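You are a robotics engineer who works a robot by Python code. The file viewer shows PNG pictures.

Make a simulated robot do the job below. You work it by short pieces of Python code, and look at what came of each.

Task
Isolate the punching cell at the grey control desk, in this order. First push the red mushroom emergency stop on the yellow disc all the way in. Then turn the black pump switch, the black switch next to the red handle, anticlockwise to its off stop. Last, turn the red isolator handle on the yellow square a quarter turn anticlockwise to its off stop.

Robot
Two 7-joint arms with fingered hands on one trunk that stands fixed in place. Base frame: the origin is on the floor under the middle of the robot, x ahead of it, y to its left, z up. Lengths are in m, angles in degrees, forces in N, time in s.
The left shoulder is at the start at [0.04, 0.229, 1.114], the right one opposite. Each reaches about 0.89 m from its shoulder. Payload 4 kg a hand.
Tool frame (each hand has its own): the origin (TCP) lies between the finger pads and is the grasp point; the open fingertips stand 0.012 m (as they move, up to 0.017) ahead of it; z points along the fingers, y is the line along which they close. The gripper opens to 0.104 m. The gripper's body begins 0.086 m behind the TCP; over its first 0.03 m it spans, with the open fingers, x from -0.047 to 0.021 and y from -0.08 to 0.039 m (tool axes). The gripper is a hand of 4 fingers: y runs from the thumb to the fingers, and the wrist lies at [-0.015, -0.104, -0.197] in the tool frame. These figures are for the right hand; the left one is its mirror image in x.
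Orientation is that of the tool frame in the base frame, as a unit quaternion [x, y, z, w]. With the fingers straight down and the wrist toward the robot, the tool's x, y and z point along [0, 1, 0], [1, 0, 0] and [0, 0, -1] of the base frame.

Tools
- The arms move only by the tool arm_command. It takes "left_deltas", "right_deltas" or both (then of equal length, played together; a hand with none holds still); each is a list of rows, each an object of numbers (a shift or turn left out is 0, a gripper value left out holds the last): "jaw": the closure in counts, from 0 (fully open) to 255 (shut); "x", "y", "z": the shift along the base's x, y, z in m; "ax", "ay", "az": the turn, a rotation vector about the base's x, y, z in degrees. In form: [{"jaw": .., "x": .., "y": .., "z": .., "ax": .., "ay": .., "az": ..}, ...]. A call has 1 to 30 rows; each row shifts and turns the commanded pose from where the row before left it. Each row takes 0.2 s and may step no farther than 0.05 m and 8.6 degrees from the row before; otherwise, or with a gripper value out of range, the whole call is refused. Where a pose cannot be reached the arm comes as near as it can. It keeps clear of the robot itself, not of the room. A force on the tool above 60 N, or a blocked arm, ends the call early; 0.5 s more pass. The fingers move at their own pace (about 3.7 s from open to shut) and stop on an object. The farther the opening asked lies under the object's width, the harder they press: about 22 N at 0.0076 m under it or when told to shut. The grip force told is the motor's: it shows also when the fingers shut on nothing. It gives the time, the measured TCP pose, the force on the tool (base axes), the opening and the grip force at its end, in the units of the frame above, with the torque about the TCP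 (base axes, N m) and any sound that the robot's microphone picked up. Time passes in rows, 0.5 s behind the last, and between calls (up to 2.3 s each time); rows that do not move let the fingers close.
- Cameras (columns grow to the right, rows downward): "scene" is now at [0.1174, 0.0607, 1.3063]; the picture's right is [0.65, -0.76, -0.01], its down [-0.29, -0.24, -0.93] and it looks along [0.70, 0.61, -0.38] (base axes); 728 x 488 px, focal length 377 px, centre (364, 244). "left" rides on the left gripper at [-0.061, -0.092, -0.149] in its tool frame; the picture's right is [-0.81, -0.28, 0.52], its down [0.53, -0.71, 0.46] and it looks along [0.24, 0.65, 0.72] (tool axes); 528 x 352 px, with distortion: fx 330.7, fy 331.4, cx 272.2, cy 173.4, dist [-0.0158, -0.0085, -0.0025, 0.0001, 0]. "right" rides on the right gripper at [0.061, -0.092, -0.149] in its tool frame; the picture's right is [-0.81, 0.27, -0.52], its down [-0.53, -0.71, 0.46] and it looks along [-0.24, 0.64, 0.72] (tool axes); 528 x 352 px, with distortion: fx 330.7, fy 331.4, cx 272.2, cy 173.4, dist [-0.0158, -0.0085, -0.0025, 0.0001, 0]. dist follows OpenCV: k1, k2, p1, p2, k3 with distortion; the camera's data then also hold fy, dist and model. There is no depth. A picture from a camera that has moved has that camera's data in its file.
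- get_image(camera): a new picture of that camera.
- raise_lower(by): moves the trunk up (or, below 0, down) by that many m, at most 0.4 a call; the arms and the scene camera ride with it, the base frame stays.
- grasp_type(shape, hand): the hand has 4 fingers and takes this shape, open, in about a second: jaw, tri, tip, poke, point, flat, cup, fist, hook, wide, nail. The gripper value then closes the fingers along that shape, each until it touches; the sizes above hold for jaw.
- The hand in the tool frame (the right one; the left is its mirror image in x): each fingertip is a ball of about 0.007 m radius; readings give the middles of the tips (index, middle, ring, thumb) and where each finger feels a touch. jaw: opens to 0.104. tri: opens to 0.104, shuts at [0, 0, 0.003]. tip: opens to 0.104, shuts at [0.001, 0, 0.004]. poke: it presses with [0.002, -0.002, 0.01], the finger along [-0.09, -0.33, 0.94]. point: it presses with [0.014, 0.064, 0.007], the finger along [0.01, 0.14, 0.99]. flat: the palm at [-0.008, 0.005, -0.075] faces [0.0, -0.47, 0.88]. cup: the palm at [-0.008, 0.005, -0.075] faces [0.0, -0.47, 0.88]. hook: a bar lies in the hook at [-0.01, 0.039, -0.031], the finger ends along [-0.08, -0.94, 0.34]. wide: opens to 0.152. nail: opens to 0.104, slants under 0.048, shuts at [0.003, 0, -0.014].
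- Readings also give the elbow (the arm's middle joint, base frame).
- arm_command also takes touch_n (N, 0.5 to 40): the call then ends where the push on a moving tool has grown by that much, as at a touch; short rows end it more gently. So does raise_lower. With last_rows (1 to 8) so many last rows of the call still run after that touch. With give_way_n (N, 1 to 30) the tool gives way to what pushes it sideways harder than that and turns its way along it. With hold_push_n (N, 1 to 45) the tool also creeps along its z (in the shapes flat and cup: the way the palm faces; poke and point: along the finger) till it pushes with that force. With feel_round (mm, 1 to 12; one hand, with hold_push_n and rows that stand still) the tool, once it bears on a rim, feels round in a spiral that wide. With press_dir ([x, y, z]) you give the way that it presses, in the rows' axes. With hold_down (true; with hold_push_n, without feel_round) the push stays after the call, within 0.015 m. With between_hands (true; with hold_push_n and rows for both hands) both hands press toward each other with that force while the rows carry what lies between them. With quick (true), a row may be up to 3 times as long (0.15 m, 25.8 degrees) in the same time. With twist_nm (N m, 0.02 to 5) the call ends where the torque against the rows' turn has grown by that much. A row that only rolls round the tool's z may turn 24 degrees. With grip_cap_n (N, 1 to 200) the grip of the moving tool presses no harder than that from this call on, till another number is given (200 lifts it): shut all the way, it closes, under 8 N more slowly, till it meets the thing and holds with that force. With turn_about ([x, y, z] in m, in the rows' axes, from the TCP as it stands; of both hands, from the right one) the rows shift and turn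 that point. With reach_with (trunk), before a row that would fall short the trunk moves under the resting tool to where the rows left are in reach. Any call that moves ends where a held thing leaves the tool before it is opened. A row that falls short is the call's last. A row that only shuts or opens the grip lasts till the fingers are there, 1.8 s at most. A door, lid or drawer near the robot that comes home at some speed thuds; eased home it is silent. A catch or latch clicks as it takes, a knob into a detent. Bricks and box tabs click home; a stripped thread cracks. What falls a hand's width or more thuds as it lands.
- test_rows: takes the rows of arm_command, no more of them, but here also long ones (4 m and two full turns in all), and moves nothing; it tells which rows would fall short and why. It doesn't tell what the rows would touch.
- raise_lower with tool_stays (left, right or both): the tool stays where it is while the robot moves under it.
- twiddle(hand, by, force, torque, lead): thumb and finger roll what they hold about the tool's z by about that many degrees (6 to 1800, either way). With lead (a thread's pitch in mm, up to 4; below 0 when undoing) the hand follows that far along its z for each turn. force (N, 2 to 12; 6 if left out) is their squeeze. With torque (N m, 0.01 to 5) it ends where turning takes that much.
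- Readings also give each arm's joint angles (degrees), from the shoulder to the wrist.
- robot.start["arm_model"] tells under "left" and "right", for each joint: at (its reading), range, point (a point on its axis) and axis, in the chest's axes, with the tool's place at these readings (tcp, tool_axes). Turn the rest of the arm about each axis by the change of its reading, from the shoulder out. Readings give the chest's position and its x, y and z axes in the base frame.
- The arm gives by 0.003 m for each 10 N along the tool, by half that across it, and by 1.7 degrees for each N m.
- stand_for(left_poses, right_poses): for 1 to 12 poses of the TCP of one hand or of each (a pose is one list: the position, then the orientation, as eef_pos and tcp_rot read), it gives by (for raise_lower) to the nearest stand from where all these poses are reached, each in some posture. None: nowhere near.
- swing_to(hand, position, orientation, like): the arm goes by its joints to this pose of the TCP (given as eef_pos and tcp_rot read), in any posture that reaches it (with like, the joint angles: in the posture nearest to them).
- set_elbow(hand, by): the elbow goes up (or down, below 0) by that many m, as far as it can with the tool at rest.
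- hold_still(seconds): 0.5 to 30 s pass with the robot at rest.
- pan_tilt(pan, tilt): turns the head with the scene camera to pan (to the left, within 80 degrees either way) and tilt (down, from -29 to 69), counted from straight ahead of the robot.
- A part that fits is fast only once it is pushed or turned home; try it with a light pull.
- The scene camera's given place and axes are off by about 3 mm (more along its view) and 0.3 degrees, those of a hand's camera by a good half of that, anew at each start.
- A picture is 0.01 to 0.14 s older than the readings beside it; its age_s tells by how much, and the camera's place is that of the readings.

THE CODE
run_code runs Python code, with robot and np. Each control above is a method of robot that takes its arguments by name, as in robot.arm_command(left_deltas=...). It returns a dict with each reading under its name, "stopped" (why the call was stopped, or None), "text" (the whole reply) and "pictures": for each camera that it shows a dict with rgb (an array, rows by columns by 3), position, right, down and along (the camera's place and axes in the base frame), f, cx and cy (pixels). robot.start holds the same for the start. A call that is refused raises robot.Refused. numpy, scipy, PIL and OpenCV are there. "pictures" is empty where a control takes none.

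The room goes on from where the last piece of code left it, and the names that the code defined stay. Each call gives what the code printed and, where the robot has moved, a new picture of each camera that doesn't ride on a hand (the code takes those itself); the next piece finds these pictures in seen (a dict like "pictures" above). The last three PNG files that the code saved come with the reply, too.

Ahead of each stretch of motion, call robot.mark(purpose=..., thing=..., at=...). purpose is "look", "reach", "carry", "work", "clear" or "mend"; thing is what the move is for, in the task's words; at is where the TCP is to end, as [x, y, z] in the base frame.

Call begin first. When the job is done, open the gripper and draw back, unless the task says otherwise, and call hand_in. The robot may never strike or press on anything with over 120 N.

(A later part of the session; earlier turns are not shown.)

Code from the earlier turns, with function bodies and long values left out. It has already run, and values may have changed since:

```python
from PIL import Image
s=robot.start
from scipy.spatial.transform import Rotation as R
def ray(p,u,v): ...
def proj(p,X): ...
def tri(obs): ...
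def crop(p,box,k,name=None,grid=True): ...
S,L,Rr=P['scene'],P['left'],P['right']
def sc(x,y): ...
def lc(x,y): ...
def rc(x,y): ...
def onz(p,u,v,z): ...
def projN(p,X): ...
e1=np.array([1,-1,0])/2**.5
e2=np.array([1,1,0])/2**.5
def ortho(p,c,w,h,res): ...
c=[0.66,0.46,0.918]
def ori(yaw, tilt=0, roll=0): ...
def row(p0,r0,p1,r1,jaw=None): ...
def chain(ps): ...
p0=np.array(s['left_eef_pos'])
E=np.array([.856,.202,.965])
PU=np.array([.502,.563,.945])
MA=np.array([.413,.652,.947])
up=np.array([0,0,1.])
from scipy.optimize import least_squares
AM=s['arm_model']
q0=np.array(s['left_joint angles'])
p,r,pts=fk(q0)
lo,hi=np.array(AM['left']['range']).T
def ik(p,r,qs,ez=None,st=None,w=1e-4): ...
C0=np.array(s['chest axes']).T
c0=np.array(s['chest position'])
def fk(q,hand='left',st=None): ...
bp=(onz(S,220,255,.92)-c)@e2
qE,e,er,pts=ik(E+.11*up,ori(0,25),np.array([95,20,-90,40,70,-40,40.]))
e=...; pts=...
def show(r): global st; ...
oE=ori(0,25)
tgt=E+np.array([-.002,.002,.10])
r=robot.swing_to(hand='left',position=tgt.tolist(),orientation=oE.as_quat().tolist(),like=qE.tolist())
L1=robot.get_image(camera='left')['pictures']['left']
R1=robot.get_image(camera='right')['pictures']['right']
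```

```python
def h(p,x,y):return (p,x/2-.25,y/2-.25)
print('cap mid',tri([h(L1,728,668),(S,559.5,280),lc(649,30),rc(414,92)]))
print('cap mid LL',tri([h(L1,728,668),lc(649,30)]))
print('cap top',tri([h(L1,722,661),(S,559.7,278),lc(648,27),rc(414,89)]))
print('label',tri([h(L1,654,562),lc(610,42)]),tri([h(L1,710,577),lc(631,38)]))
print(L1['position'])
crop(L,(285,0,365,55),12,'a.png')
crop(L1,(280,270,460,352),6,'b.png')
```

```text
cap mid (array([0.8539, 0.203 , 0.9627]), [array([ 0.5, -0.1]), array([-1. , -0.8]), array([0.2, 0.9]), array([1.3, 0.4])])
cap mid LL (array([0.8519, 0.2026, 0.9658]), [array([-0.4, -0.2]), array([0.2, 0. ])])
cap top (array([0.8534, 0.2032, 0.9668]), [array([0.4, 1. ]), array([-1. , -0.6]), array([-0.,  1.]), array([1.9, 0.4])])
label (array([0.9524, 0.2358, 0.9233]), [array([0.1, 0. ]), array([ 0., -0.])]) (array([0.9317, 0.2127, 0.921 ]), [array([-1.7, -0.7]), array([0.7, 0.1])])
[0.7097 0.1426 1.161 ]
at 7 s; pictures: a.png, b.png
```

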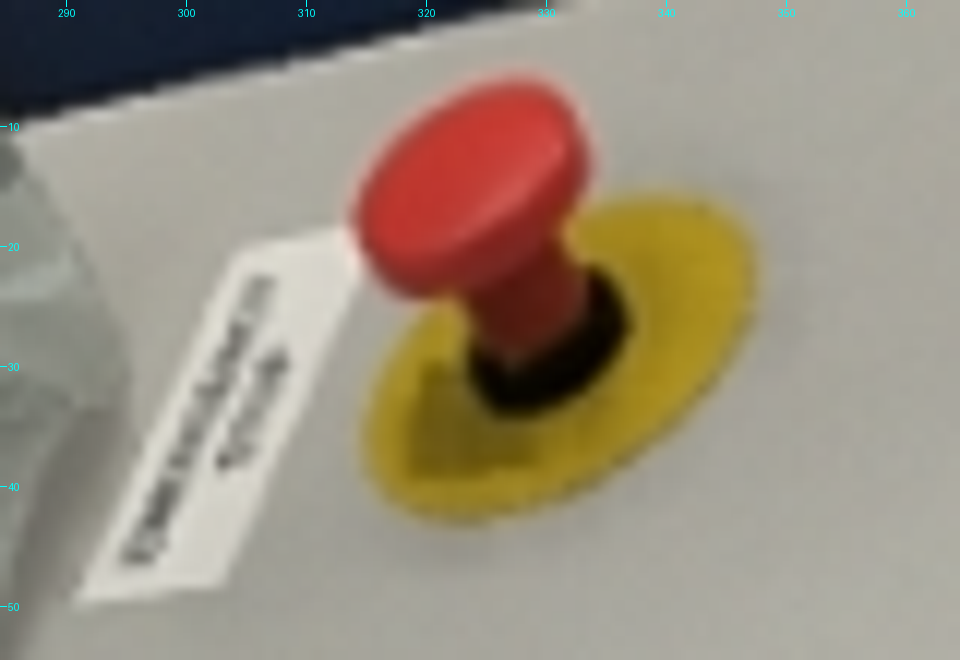

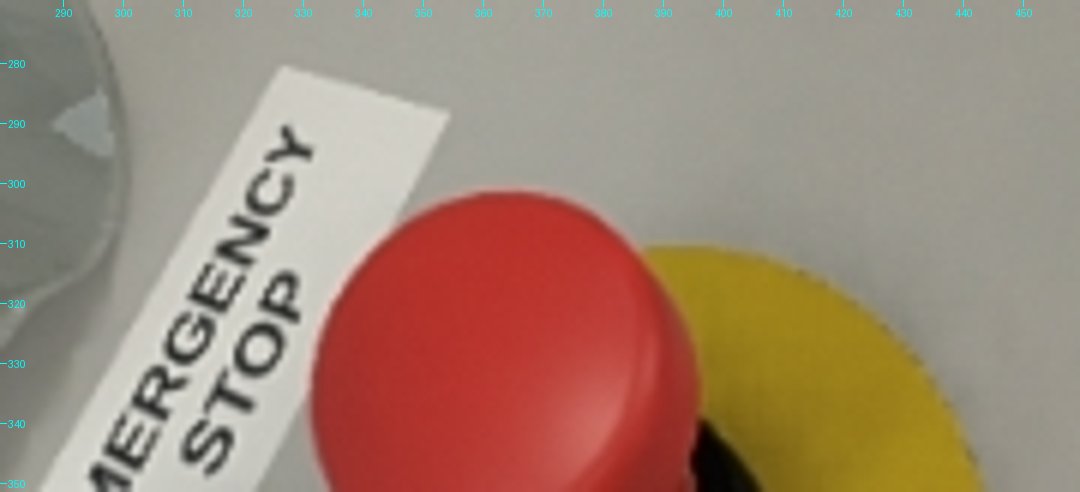

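```python
def cur(): return np.array(st['left_eef_pos']),R.from_quat(st['left_tcp_rot'])
def seg(pa,ra,pb,rb,n,ease=True):
    t=np.linspace(0,1,n+1)
    if ease:t=.5*t+.5*(3*t*t-2*t**3)
    rv=(rb*ra.inv()).as_rotvec()
    return [(pa+(np.array(pb)-pa)*k,R.from_rotvec(rv*k)*ra) for k in t]
p,o=cur()
pre=np.array([.8515,.2055,.990])
robot.mark(purpose='reach',thing='red mushroom emergency stop',at=pre.tolist())
r=robot.arm_command(left_deltas=chain(seg(p,o,pre,o,4)));show(r)
robot.mark(purpose='work',thing='red mushroom emergency stop',at=[.8515,.2055,.965])
r=robot.arm_command(left_deltas=[{'z':-.003}]*12,touch_n=32);show(r)
L2=robot.get_image(camera='left')['pictures']['left']
S2=robot.get_image(camera='scene')['pictures']['scene']
crop(L2,(0,0,528,352),2,'l.png',False);crop(S2,(500,255,600,325),10,'b.png')
```

```text
stopped: None
t: 8.9
left_eef_pos: [0.8509, 0.2082, 0.9896]
left_tcp_rot: [0.689, 0.692, 0.15, 0.152]
left_force: [0.1, 0.3, 0.0]
left_torque: [0.0, 0.01, 0.02]
left_grip_width: 0.0
left_grasp_force: 0.0
left_shape: poke
left_fingertips: [[-0.0027, 0.0002, 0.0031], [0.0095, -0.0042, -0.0463], [0.0251, -0.0069, -0.0547], [-0.0057, -0.0027, -0.0408]]
left_joint angles: [91.6, 24.7, -89.1, 52.9, 49.6, -40.2, 47.4]
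left_elbow: [0.3632, 0.3453, 1.1238]
left joints allow a turn about the tool's z of: [10.0, -50.0]
trunk travel left (down, up): [-0.319, 0.188]
chest position: [0.0144, 0.0006, 1.1139]
chest axes: [[0.9999, 0.0, -0.0137], [0.0, 1.0, 0.0], [0.0137, 0.0, 0.9999]]
head pan, tilt: [40.8, 21.7]
stopped: None
t: 11.6
left_eef_pos: [0.8494, 0.2065, 0.9679]
left_tcp_rot: [0.688, 0.691, 0.155, 0.16]
left_force: [-2.0, 2.7, 15.5]
left_torque: [-0.06, -0.15, 0.02]
left_grip_width: 0.0
left_grasp_force: 0.0
left_shape: poke
left_fingertips: [[-0.0022, 0.0026, 0.0043], [0.0095, -0.0042, -0.0463], [0.0251, -0.0069, -0.0547], [-0.0057, -0.0027, -0.0408]]
left_touch: [[-0.0039, 0.0046, 0.0104], -, -, -]
left_joint angles: [89.9, 24.7, -91.1, 53.1, 46.6, -37.4, 51.7]
left_elbow: [0.3653, 0.3443, 1.1145]
left joints allow a turn about the tool's z of: [10.0, -50.0]
trunk travel left (down, up): [-0.319, 0.188]
chest position: [0.0124, -0.0005, 1.1147]
chest axes: [[0.9999, 0.0, -0.0108], [0.0, 1.0, 0.0003], [0.0108, -0.0003, 0.9999]]
head pan, tilt: [40.8, 21.7]
heard: click
at 12 s; pictures: scene, l.png, b.png
```

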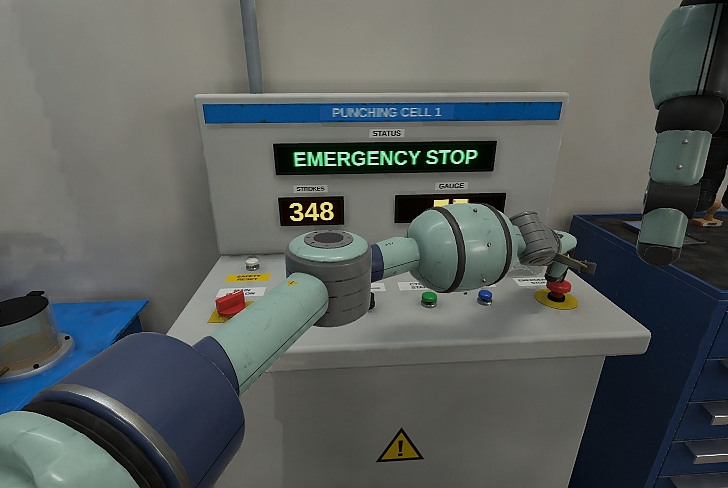

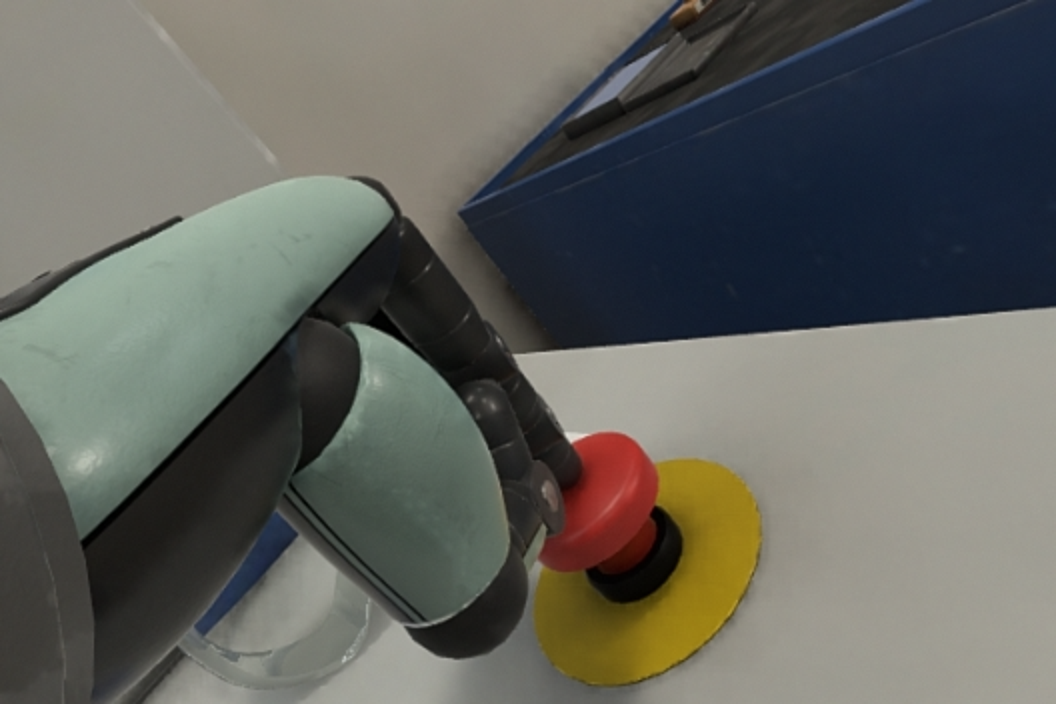

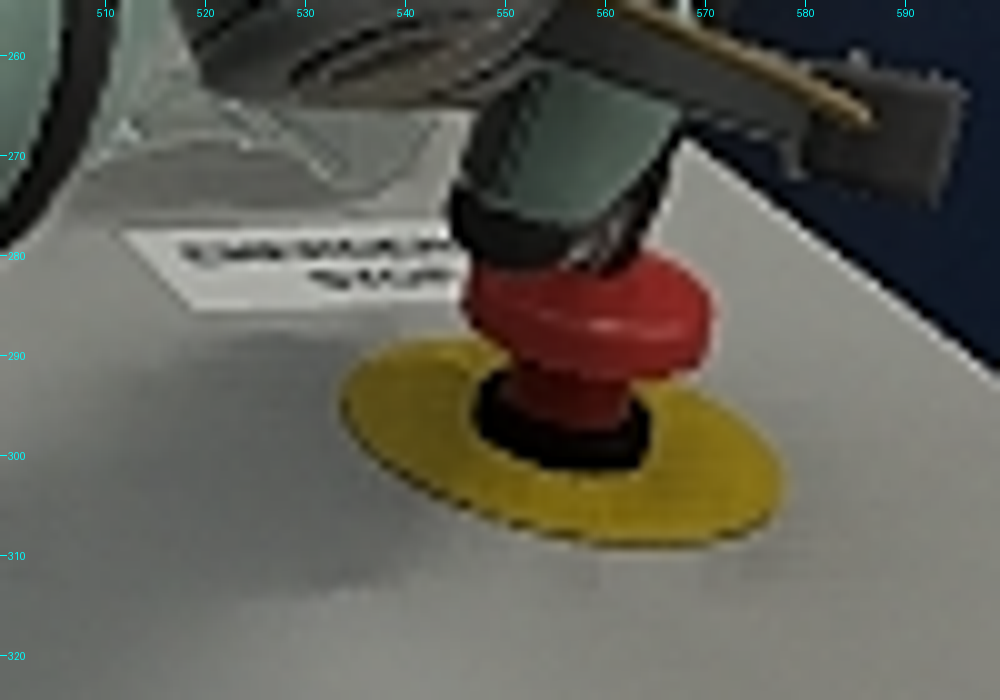

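```python
def s7(x,y):return (x/7+195-.5,y/7+265-.5)
def l12(x,y):return (x/12+170-.5,y/12+275-.5)
zd=.9215
sqS=[onz(S,*s7(*k),zd) for k in [(80,403),(356,395),(412,254)]]
sqL=[onz(L,*l12(*k),zd) for k in [(585,703),(271,495)]]
print(sqS,sqL)
print('square centre S',(sqS[0]+sqS[2])/2,' L',(sqL[0]+sqL[1])/2+.035*e1)
print('pump label',[onz(S,*s7(*k),zd) for k in [(580,209),(910,194)]],'main label',[onz(S,*s7(*k),zd) for k in [(138,225),(476,211)]])
for z in (.955,.96,.965):
    a=[onz(S,*s7(*k),z) for k in [(659,230),(691,235),(773,175),(745,171)]]
    d=(a[2]+a[3]-a[0]-a[1])/2;print('pump',z,np.mean(a,0),np.linalg.norm(d),np.degrees(np.arctan2(d[1],d[0])),np.linalg.norm(a[0]-a[1]))
    a=[onz(S,*s7(*k),z) for k in [(136,244),(163,259),(333,180),(308,169)]]
    d=(a[2]+a[3]-a[0]-a[1])/2;print('main',z,np.mean(a,0),np.linalg.norm(d),np.degrees(np.arctan2(d[1],d[0])),np.linalg.norm(a[0]-a[1]))
for z in (.932,.936,.94):print('pump disc',z,onz(S,*s7(721,277),z),'main disc',onz(S,*s7(247,288),z))
p,o=cur()
ps=[(p,o),(p+.07*up,o),(PU+.10*up,ori(-75)),(PU+.005*up,ori(-75)),(PU+.005*up,ori(-5)),(PU+.05*up,ori(-5)),(MA+.05*up,ori(-90)),(MA+.005*up,ori(-90)),(MA+.005*up,ori(10))]
print(robot.test_rows(left_deltas=chain(ps))['text'])
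```

```text
[array([0.3637, 0.6538, 0.9215]), array([0.4116, 0.6025, 0.9215]), array([0.4617, 0.6518, 0.9215])] [array([0.3616, 0.6498, 0.9215]), array([0.4121, 0.6995, 0.9215])]
square centre S [0.4127 0.6528 0.9215]  L [0.4116 0.6499 0.9215]
pump label [array([0.5079, 0.636 , 0.9215]), array([0.5759, 0.5686, 0.9215])] main label [array([0.42  , 0.7266, 0.9215]), array([0.4877, 0.6583, 0.9215])]
pump 0.955 [0.4999 0.5606 0.955 ] 0.03584968818848684 12.088377217244625 0.009245452904894572
main 0.955 [0.4142 0.6547 0.955 ] 0.05135756097230269 2.1364248494078173 0.012402838312966366
pump 0.96 [0.4945 0.5535 0.96  ] 0.03533944497487317 12.088377217244862 0.009113863765912316
main 0.96 [0.41   0.6463 0.96  ] 0.050626596540587585 2.1364248494077023 0.012226310582921436
pump 0.965 [0.489  0.5464 0.965 ] 0.03482920176125969 12.08837721724485 0.00898227462693004
main 0.965 [0.4058 0.6378 0.965 ] 0.04989563210887249 2.1364248494077107 0.012049782852876278
pump disc 0.932 [0.4992 0.5612 0.932 ] main disc [0.4134 0.6546 0.932 ]
pump disc 0.936 [0.4952 0.5558 0.936 ] main disc [0.4102 0.6483 0.936 ]
pump disc 0.94 [0.4911 0.5505 0.94  ] main disc [0.4071 0.642  0.94  ]
every row is in reach
left fingertips at the last pose, as now bent (base frame): [[0.417, 0.65, 0.934], [0.409, 0.66, 0.985], [0.404, 0.675, 0.993], [0.413, 0.645, 0.979]]
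at 12 s; pictures: scene
```

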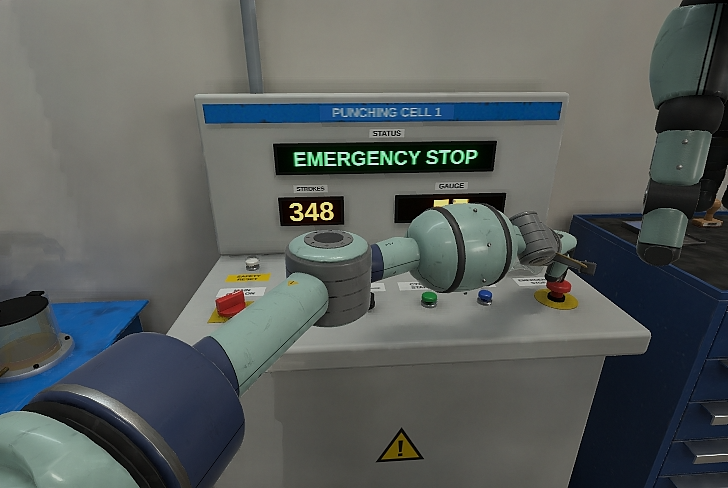

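```python
def bez(ctrl,ra,rb,n,rot=(0,1)):
    ctrl=np.array(ctrl,float)
    def B(t):
        a=ctrl.copy()
        while len(a)>1:a=a[:-1]*(1-t)+a[1:]*t
        return a[0]
    T=np.linspace(0,1,400);X=np.array([B(t) for t in T]);sl=np.r_[0,np.cumsum(np.linalg.norm(np.diff(X,axis=0),axis=1))];sl/=sl[-1]
    t=np.linspace(0,1,n+1);t=.5*t+.5*(3*t*t-2*t**3)
    rv=(rb*ra.inv()).as_rotvec()
    return [(B(np.interp(k,sl,T)),R.from_rotvec(rv*np.clip((k-rot[0])/(rot[1]-rot[0]),0,1))*ra) for k in t]
def mx(rows):return max(np.linalg.norm([w.get(k,0) for k in 'xyz']) for w in rows),max(np.linalg.norm([w.get(k,0) for k in ('ax','ay','az')]) for w in rows)
PU=np.array([.500,.561,.945]);MA=np.array([.412,.651,.947])
p,o=cur();oP=ori(-76)
hov=PU+.065*up-oP.apply([.005,0,0])
p1=p+.045*up
ps=[(p,o),(p+.018*up,o)]+bez([p1,p1+.08*up,hov+.05*up+.08*e1,hov],o,oP,17)
rows=chain(ps);print(mx(rows),np.array([a for a,b in ps]))
t=robot.test_rows(left_deltas=rows);print(t['text'])
if 'every row' in t['text']:
    robot.mark(purpose='reach',thing='black pump switch',at=hov.tolist())
    r=robot.arm_command(left_deltas=rows);show(r)
    if not r['stopped']:
        r=robot.grasp_type(shape='jaw',hand='left');show(r)
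    L3=robot.get_image(camera='left')['pictures']['left']
    S3=robot.get_image(camera='scene')['pictures']['scene']
    crop(L3,(0,0,528,352),2,'l.png',False);crop(S3,(500,255,600,325),10,'b.png')
    print(hov)
```

```text
(np.float64(0.03848648428275836), np.float64(5.866922627386981)) [[0.8494 0.2065 0.9679]
 [0.8494 0.2065 0.9859]
 [0.8494 0.2065 1.0129]
 [0.8446 0.2113 1.0291]
 [0.8312 0.2247 1.0416]
 [0.813  0.2428 1.0499]
 [0.7918 0.2639 1.0555]
 [0.7683 0.2873 1.059 ]
 [0.7431 0.3124 1.0608]
 [0.7168 0.3387 1.061 ]
 [0.6898 0.3657 1.06  ]
 [0.6626 0.3928 1.0578]
 [0.6356 0.4196 1.0545]
 [0.6094 0.4457 1.0503]
 [0.5845 0.4706 1.0452]
 [0.5612 0.4938 1.0394]
 [0.5401 0.5149 1.0328]
 [0.5217 0.5332 1.0257]
 [0.5065 0.5484 1.0181]
 [0.4951 0.5598 1.01  ]]
every row is in reach
left fingertips at the last pose, as now bent (base frame): [[0.495, 0.556, 0.992], [0.504, 0.565, 1.043], [0.519, 0.572, 1.052], [0.49, 0.561, 1.037]]
stopped: None
t: 16.5
left_eef_pos: [0.4972, 0.5593, 0.9971]
left_tcp_rot: [0.993, 0.119, -0.001, -0.008]
left_force: [-0.3, 0.0, 0.0]
left_torque: [-0.03, 0.01, -0.01]
left_grip_width: 0.0
left_grasp_force: 0.1
left_shape: poke
left_fingertips: [[-0.0027, -0.0023, 0.0017], [0.0095, -0.0042, -0.0463], [0.0251, -0.0069, -0.0547], [-0.0057, -0.0027, -0.0408]]
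left_joint angles: [92.4, 69.6, -74.8, 53.4, 117.5, -103.2, -84.7]
left_elbow: [0.1868, 0.543, 1.1263]
left joints allow a turn about the tool's z of: [20.0, -240.0]
trunk travel left (down, up): [-0.319, 0.188]
chest position: [0.0151, 0.0004, 1.1136]
chest axes: [[0.9999, 0.0, -0.0135], [0.0, 1.0, 0.0], [0.0135, 0.0, 0.9999]]
head pan, tilt: [40.8, 21.7]
stopped: None
t: 17.4
left_eef_pos: [0.497, 0.5596, 0.997]
left_tcp_rot: [0.993, 0.119, -0.001, -0.008]
left_force: [-0.3, -0.5, -0.1]
left_torque: [0.0, 0.0, 0.01]
left_grip_width: 0.095
left_grasp_force: 0.1
left_shape: jaw
left_fingertips: [[-0.0045, 0.0536, 0.0038], [0.0107, 0.0516, 0.0033], [0.0265, 0.0515, 0.0025], [-0.0003, -0.0556, 0.0027]]
left_joint angles: [92.4, 69.6, -74.8, 53.3, 117.6, -103.2, -84.7]
left_elbow: [0.1868, 0.543, 1.1263]
trunk travel left (down, up): [-0.319, 0.188]
chest position: [0.0151, 0.0004, 1.1136]
chest axes: [[0.9999, 0.0, -0.0135], [0.0, 1.0, 0.0], [0.0135, 0.0, 0.9999]]
head pan, tilt: [40.8, 21.7]
[0.4951 0.5598 1.01  ]
at 17 s; pictures: scene, l.png, b.png
```

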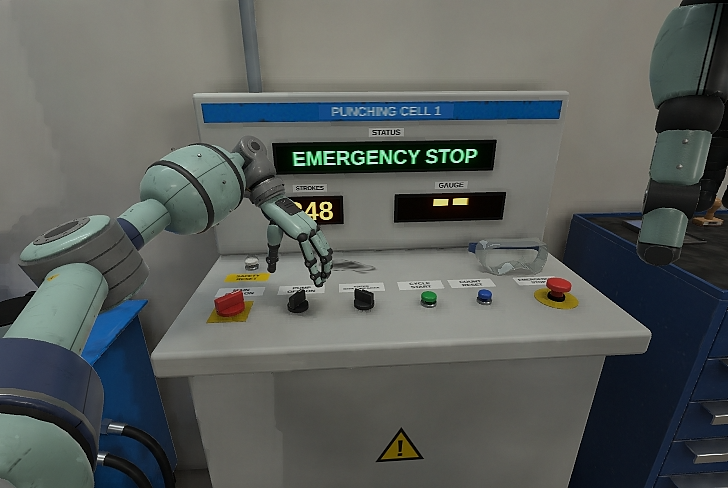

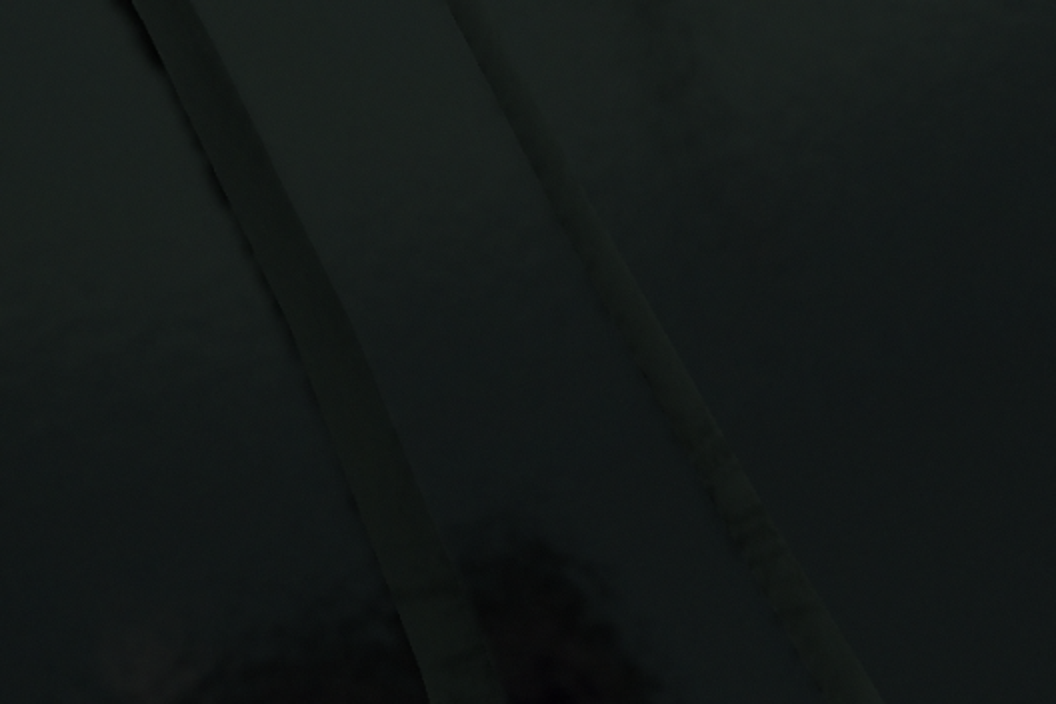

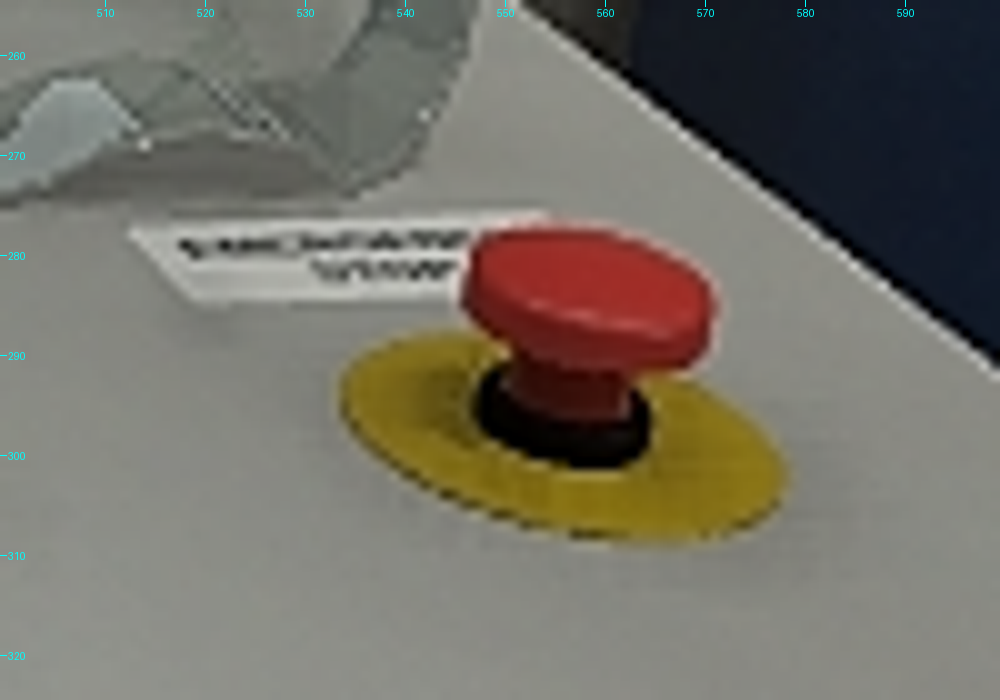

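```python
from PIL import ImageDraw
S3=robot.get_image(camera='scene');st_=S3;S3=S3['pictures']['scene']
print({k:v for k,v in st_.items() if k.startswith('left')})
def knob(C,hd,rad,w,zdisc,ztop):
    u=np.array([np.cos(np.radians(hd)),np.sin(np.radians(hd)),0]);v=np.cross(up,u);C=np.array([C[0],C[1],0])
    top=[C+a*rad*u+b*w/2*v+ztop*up for a,b in [(1,1),(1,-1),(-1,-1),(-1,1),(1,1)]]
    circ=[C+rad*(np.cos(t)*u+np.sin(t)*v)+zdisc*up for t in np.linspace(0,2*np.pi,40)]
    return [top,circ]
def overlay(p,box,k,lines,balls,name):
    im=crop(p,box,k);d=ImageDraw.Draw(im)
    f=lambda X:tuple((proj(p,X)-box[:2]+.5)*k)
    for l in lines:d.line([f(X) for X in l],fill='lime')
    for X in balls:
        x,y=f(X);rr=.007*p['f']/((X-p['position'])@p['along'])*k;d.ellipse([x-rr,y-rr,x+rr,y+rr],outline='magenta')
    im.save(name)
def tips():
    p,o=cur();return p+o.apply(st['left_fingertips'])
overlay(S3,(200,235,390,330),7,knob(PU,14,.019,.01,.932,.955)+knob(MA,0,.026,.013,.934,.957),tips(),'a.png')
overlay(L,(170,140,300,345),5,knob(MA,0,.026,.013,.934,.957)+knob(2*PU-MA,90,.019,.01,.932,.955),tips(),'b.png')
```

```text
{}
at 18 s; pictures: a.png, b.png
```

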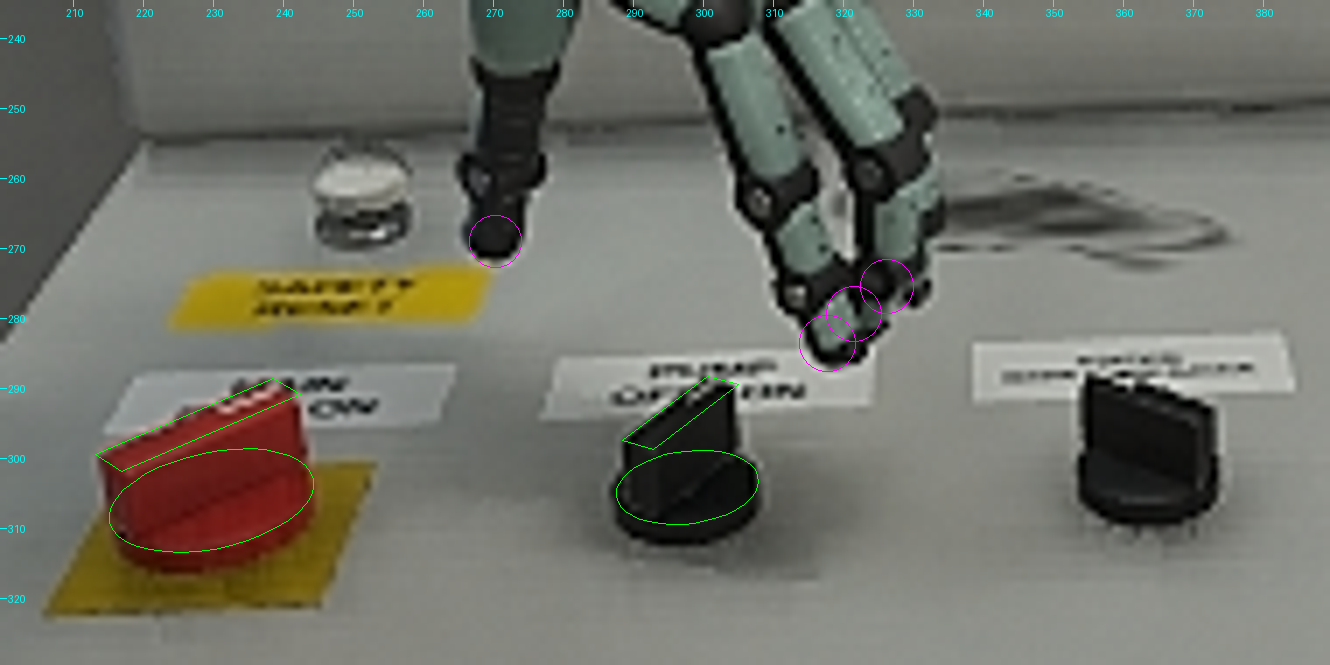

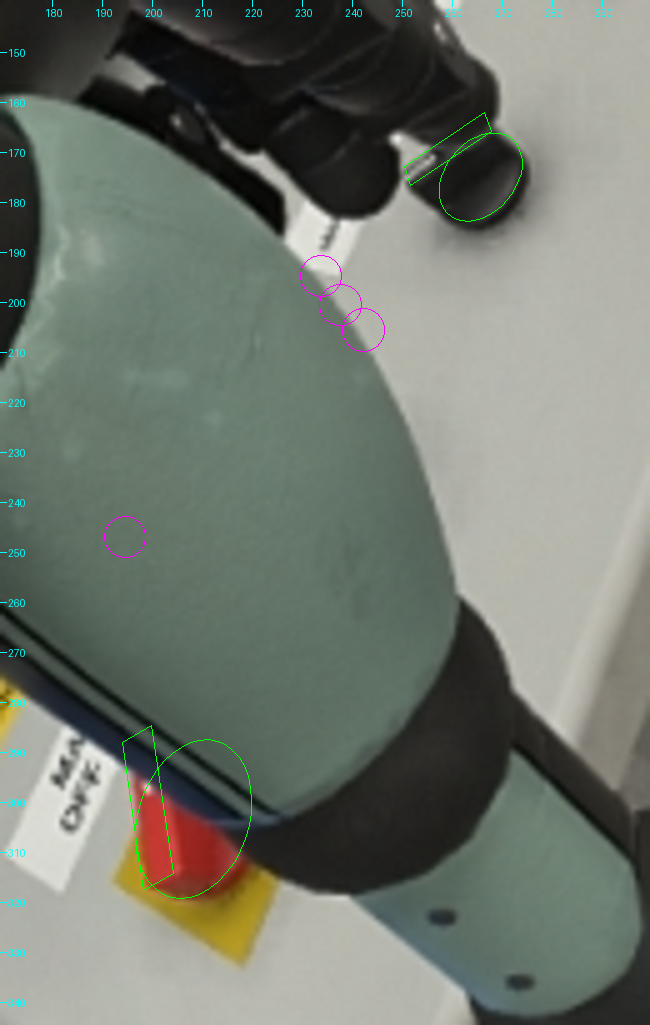

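```python
PU=np.array([.4995,.560,.948]);MA=np.array([.4115,.650,.950])
oP=ori(-76.5)
g=PU-oP.apply([.004,0,0])
p,o=cur()
rows=chain(seg(p,o,g,oP,7))
for w in rows:w['jaw']=175
robot.mark(purpose='reach',thing='black pump switch',at=g.tolist())
r=robot.arm_command(left_deltas=rows,touch_n=6);show(r);print(g)
S4=robot.get_image(camera='scene')['pictures']['scene']
overlay(S4,(260,260,340,330),12,knob(PU,14,.019,.01,.932,.955),tips(),'a.png')
```

```text
stopped: None
t: 20.0
left_eef_pos: [0.4953, 0.5599, 0.9465]
left_tcp_rot: [0.993, 0.118, 0.003, 0.001]
left_force: [-0.1, -0.4, -0.3]
left_torque: [0.02, -0.04, 0.01]
left_grip_width: 0.0338
left_grasp_force: 0.0
left_shape: jaw
left_fingertips: [[-0.0052, 0.0239, 0.0039], [0.0114, 0.0242, 0.0032], [0.0271, 0.024, -0.0005], [-0.0002, -0.0242, 0.0034]]
left_joint angles: [84.9, 71.4, -74.1, 55.6, 120.0, -97.5, -88.0]
left_elbow: [0.1776, 0.5471, 1.1097]
left joints allow a turn about the tool's z of: [30.0, -260.0]
trunk travel left (down, up): [-0.319, 0.188]
chest position: [0.0151, 0.0005, 1.1136]
chest axes: [[0.9999, 0.0, -0.0135], [0.0, 1.0, -0.0001], [0.0135, 0.0001, 0.9999]]
head pan, tilt: [40.8, 21.7]
[0.4956 0.5591 0.948 ]
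at 20 s; pictures: scene, a.png
```

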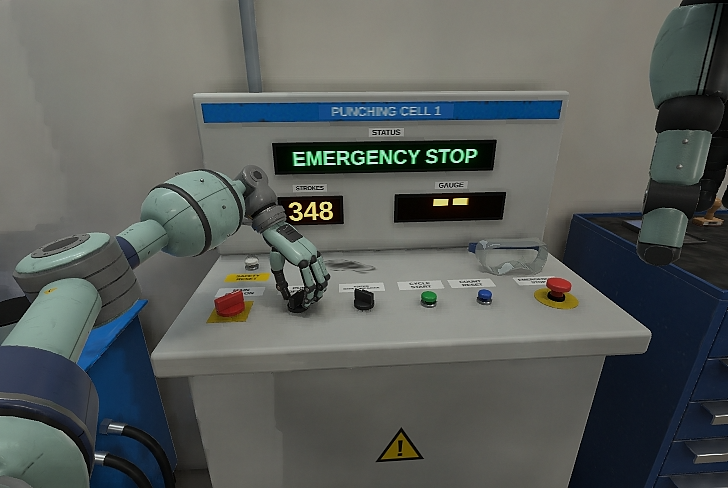

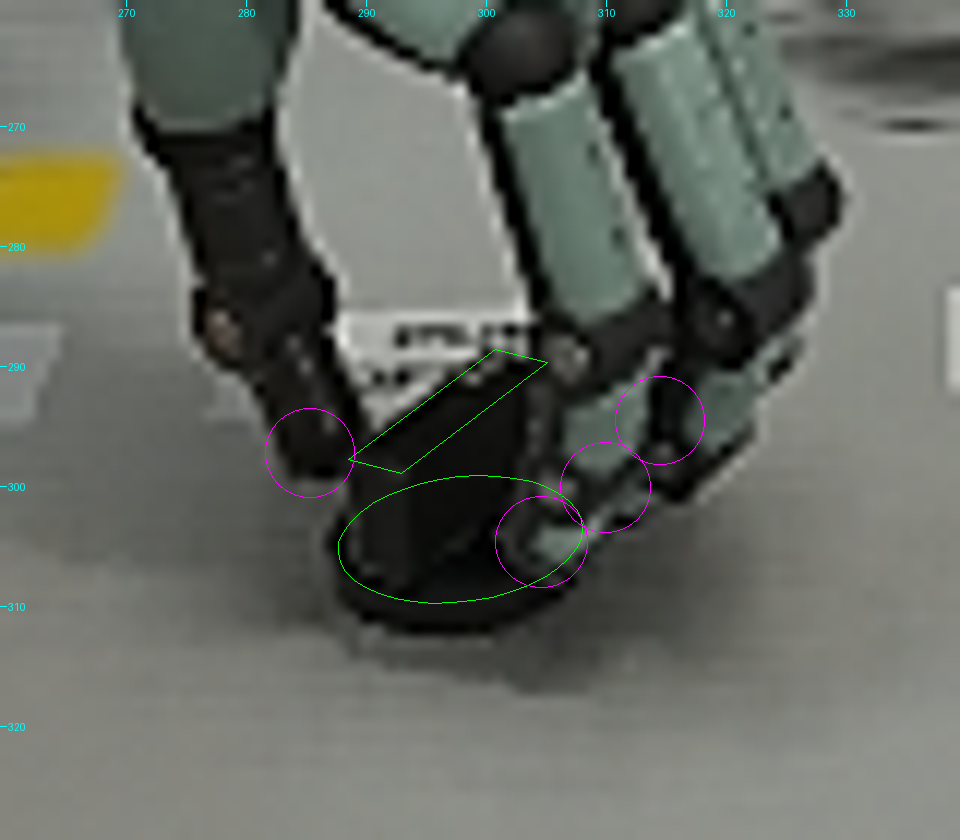

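```python
r=robot.arm_command(left_deltas=[{'jaw':255}]);show(r)
S4=robot.get_image(camera='scene')['pictures']['scene']
overlay(S4,(260,260,340,330),12,knob(PU,14,.019,.01,.932,.955),tips(),'a.png')
print(tips())
```

```text
stopped: None
t: 22.3
left_eef_pos: [0.4957, 0.5599, 0.9465]
left_tcp_rot: [0.993, 0.118, 0.003, 0.001]
left_force: [1.4, 0.4, 0.1]
left_mean force: [0.56, -0.19, 0.24]
left_torque: [0.02, 0.02, -0.07]
left_grip_width: 0.0066
left_grasp_force: 15.2
left_shape: jaw
left_fingertips: [[-0.0065, 0.0094, 0.0046], [0.0109, 0.0091, 0.0041], [0.0278, 0.006, 0.0], [-0.0009, -0.0128, 0.0025]]
left_touch: [[-0.0076, 0.0032, 0.0045], [0.0101, 0.0046, 0.0042], [0.0233, 0.0034, 0.0004], [0.0003, -0.0079, 0.0032]]
left_joint angles: [85.0, 71.3, -74.1, 55.5, 119.9, -97.5, -88.0]
left_elbow: [0.1776, 0.5471, 1.1097]
left joints allow a turn about the tool's z of: [30.0, -260.0]
trunk travel left (down, up): [-0.319, 0.188]
chest position: [0.0153, 0.0004, 1.1136]
chest axes: [[0.9999, 0.0, -0.0136], [0.0, 1.0, 0.0], [0.0136, 0.0, 0.9999]]
head pan, tilt: [40.8, 21.7]
[[0.4916 0.5492 0.9419]
 [0.5085 0.5536 0.9425]
 [0.5241 0.5606 0.9467]
 [0.4918 0.5721 0.944 ]]
at 22 s; pictures: scene, a.png
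```

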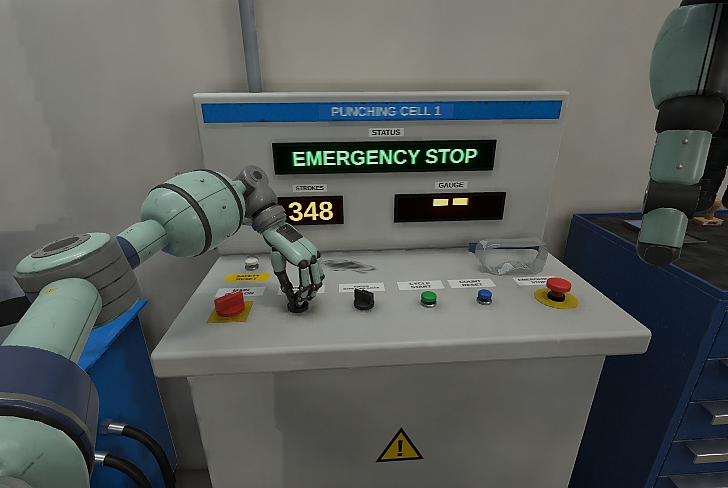

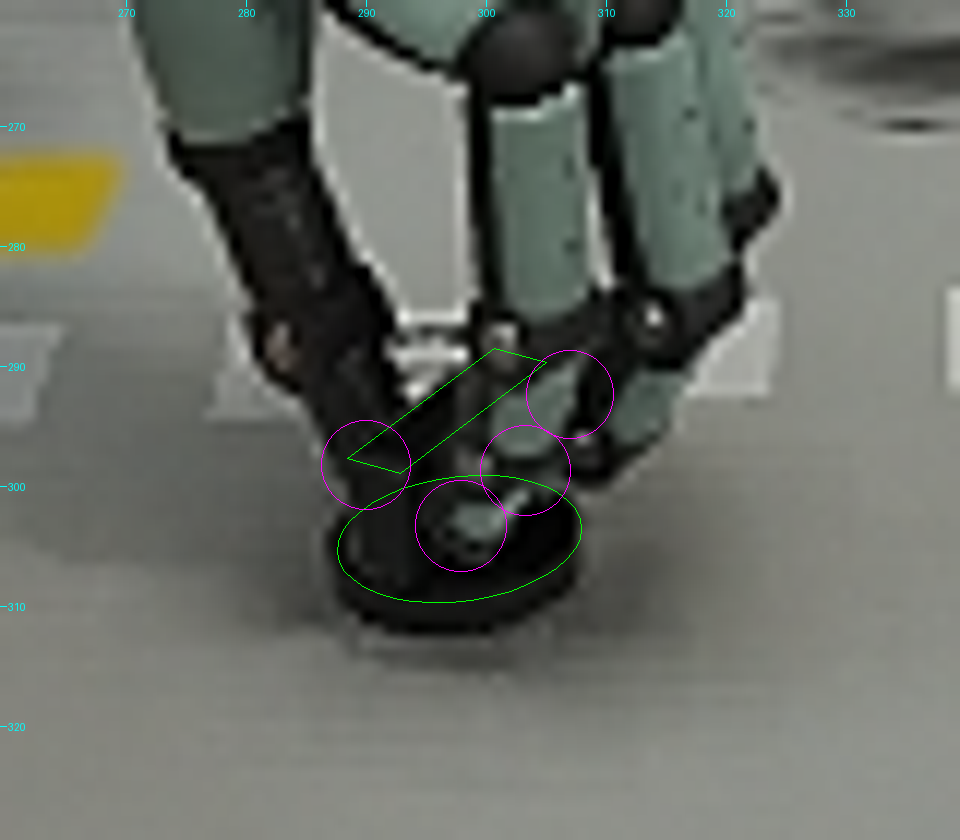

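```python
p,o=cur();ab=o.apply([.005,-.0018,0]);PU=p+ab;print(PU)
end=PU-R.from_euler('z',66,degrees=True).apply(ab)
robot.mark(purpose='work',thing='black pump switch',at=end.tolist())
r=robot.arm_command(left_deltas=[{'az':a} for a in [3,5,6,6,6,6,6,6,5,5,4,3,3,2]],turn_about=ab.tolist(),twist_nm=.5);show(r)
def yaw():
    v=cur()[1].apply([0,1,0]);return np.degrees(np.arctan2(v[1],v[0]))
print(yaw())
S5=robot.get_image(camera='scene')['pictures']['scene']
L5=robot.get_image(camera='left')['pictures']['left']
crop(S5,(260,260,340,330),12,'a.png');crop(L5,(0,0,528,352),2,'l.png',False)
```

```text
[0.5001 0.5628 0.9465]
stopped: None
t: 25.4
left_eef_pos: [0.4995, 0.5583, 0.9484]
left_tcp_rot: [0.769, 0.639, 0.003, -0.001]
left_force: [-0.7, 3.3, 0.4]
left_torque: [0.04, 0.02, -0.15]
left_grip_width: 0.0061
left_grasp_force: 21.7
left_shape: jaw
left_fingertips: [[-0.0066, 0.0068, 0.0026], [0.0111, 0.0094, 0.0031], [0.027, 0.0071, 0.0002], [0.0003, -0.0132, 0.0031]]
left_touch: [[-0.0072, 0.0035, 0.0036], [0.0107, 0.0045, 0.0025], [0.0231, 0.0048, 0.0007], [0.0, -0.0082, 0.0034]]
left_joint angles: [79.4, 90.1, -73.4, 92.6, 95.5, -58.5, -9.5]
left_elbow: [0.0685, 0.573, 1.1175]
left joints allow a turn about the tool's z of: [90.0, -190.0]
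trunk travel left (down, up): [-0.319, 0.188]
chest position: [0.0156, 0.0, 1.1136]
chest axes: [[0.9999, 0.0, -0.0133], [0.0, 1.0, -0.0006], [0.0133, 0.0006, 0.9999]]
head pan, tilt: [40.8, 21.7]
heard: click
-10.550662732046174
at 25 s; pictures: scene, a.png, l.png
```

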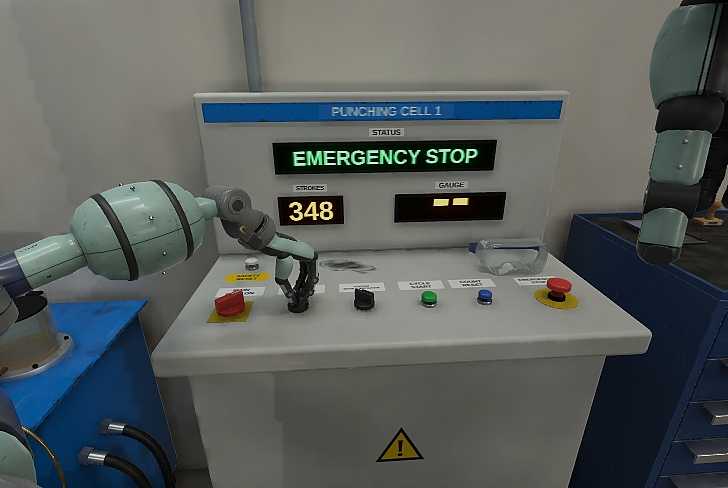

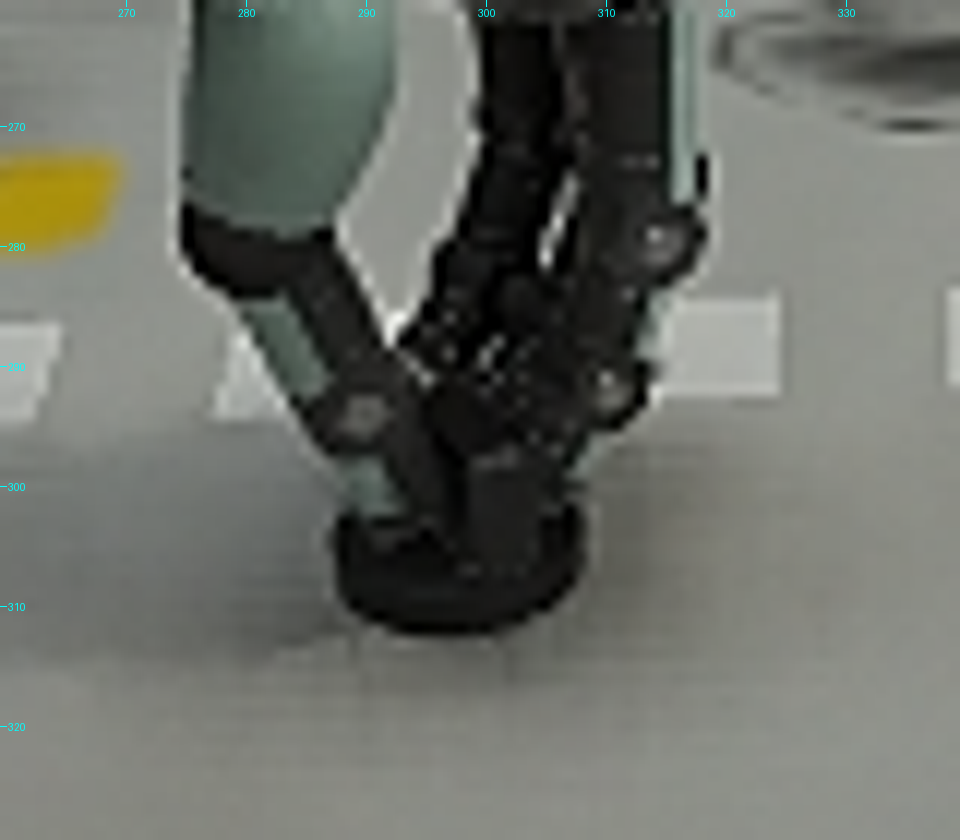

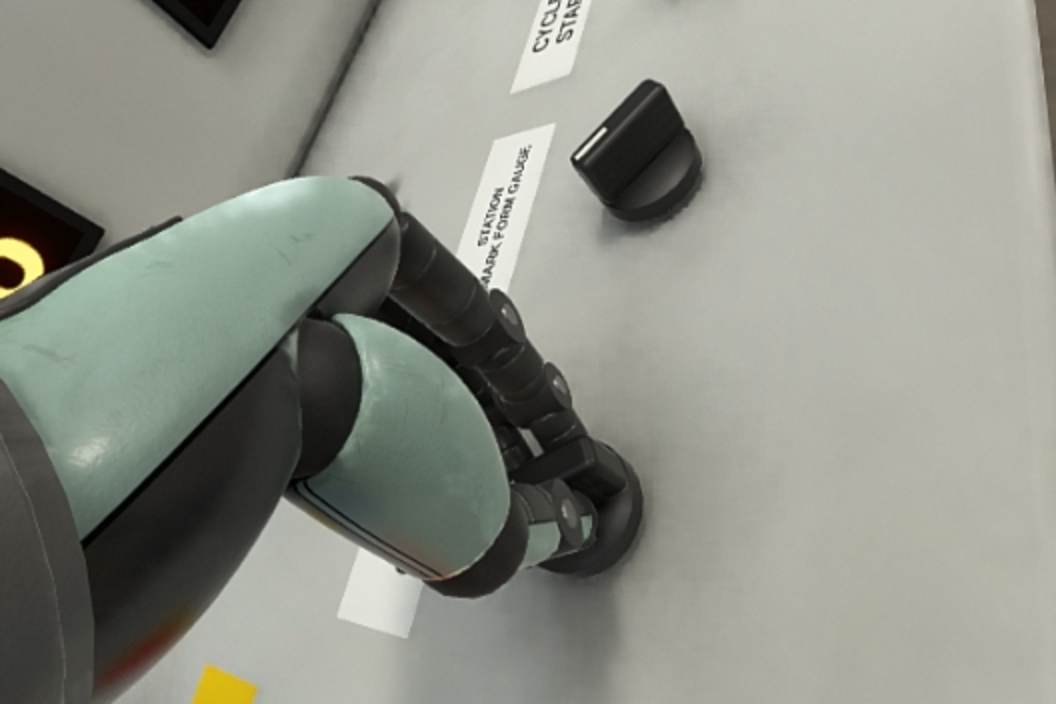

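```python
overlay(L5,(240,195,340,300),9,knob(PU,75,.018,.01,.931,.954),[],'a.png')
crop(L5,(240,195,340,300),9,'b.png')
im=np.array(Image.open('b.png')).astype(float);Image.fromarray((255*(im/255)**.55).astype('uint8')).save('b.png')
for z in (.92,.9215):
    print([onz(L5,*h(L5,*k)[1:],z) for k in [(409,637),(338,616),(555,123),(494,140)]])
```

```text
[array([0.5068, 0.6379, 0.92  ]), array([0.5324, 0.6638, 0.92  ]), array([0.6657, 0.482 , 0.92  ]), array([0.6914, 0.5076, 0.92  ])]
[array([0.5059, 0.6368, 0.9215]), array([0.5312, 0.6625, 0.9215]), array([0.6634, 0.4823, 0.9215]), array([0.6889, 0.5076, 0.9215])]
at 25 s; pictures: a.png, b.png
```

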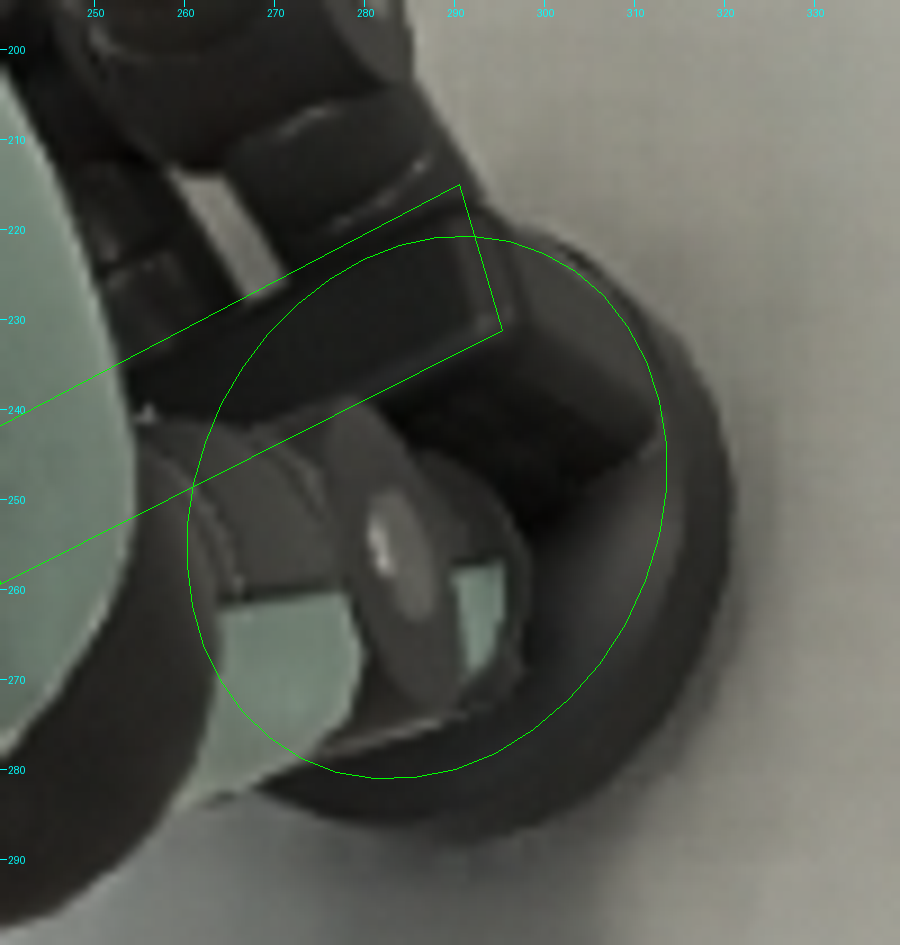

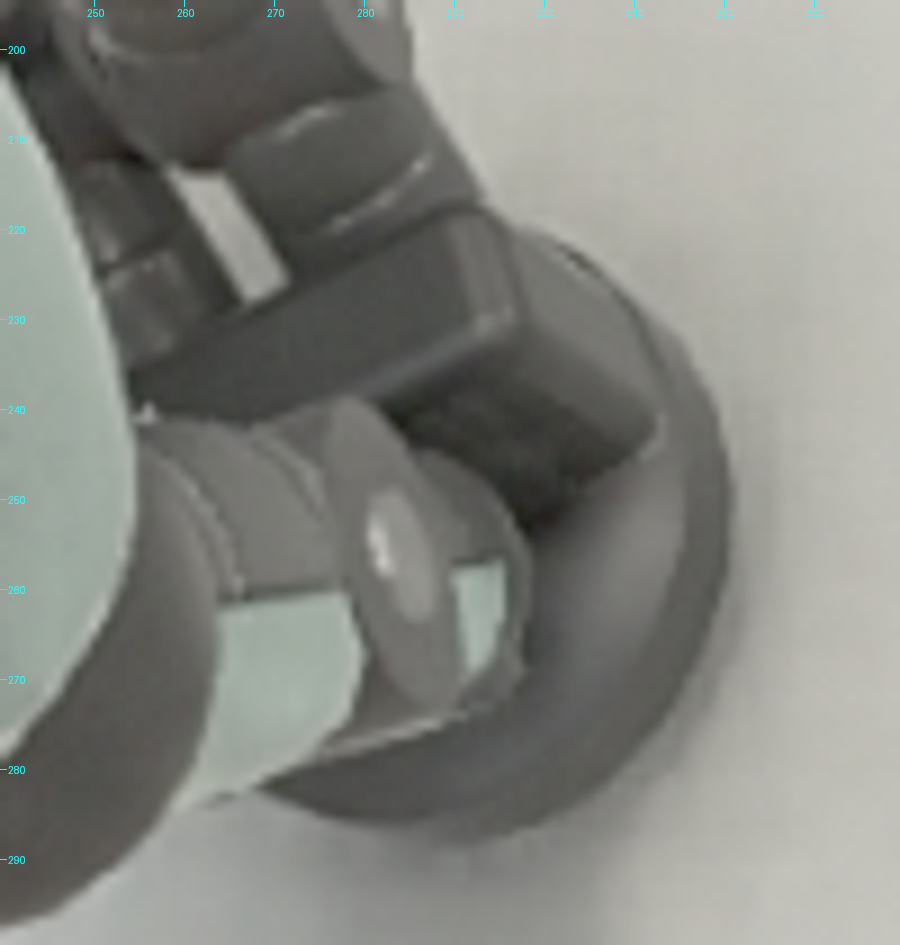

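```python
p,o=cur();ab=o.apply([.005,-.0018,0])
r=robot.arm_command(left_deltas=[{'az':2}]*3,turn_about=ab.tolist(),twist_nm=.15);show(r);print(yaw())
L6=robot.get_image(camera='left')['pictures']['left']
overlay(L6,(240,195,340,300),9,knob(PU,75,.018,.01,.931,.954),[],'a.png')
```

```text
stopped: None
t: 26.4
left_eef_pos: [0.4997, 0.5578, 0.9484]
left_tcp_rot: [0.734, 0.679, 0.003, 0.0]
left_force: [-1.5, 3.4, 0.3]
left_torque: [0.03, 0.01, -0.19]
left_grip_width: 0.0061
left_grasp_force: 21.7
left_shape: jaw
left_fingertips: [[-0.006, 0.0068, 0.0027], [0.0107, 0.0109, 0.0046], [0.0283, 0.0053, 0.0007], [0.002, -0.0131, 0.0027]]
left_touch: [[-0.0057, 0.002, 0.0033], [0.0116, 0.0063, 0.0039], [0.0235, 0.0068, 0.0007], [0.0007, -0.0093, 0.0027]]
left_joint angles: [79.1, 90.7, -73.3, 95.1, 90.4, -57.7, -0.1]
left_elbow: [0.0664, 0.5727, 1.1167]
left joints allow a turn about the tool's z of: [100.0, -180.0]
trunk travel left (down, up): [-0.319, 0.188]
chest position: [0.0153, 0.0, 1.1136]
chest axes: [[0.9999, 0.0, -0.013], [0.0, 1.0, -0.0006], [0.013, 0.0006, 0.9999]]
head pan, tilt: [40.8, 21.7]
-4.45865691496165
at 26 s; pictures: scene, a.png
```

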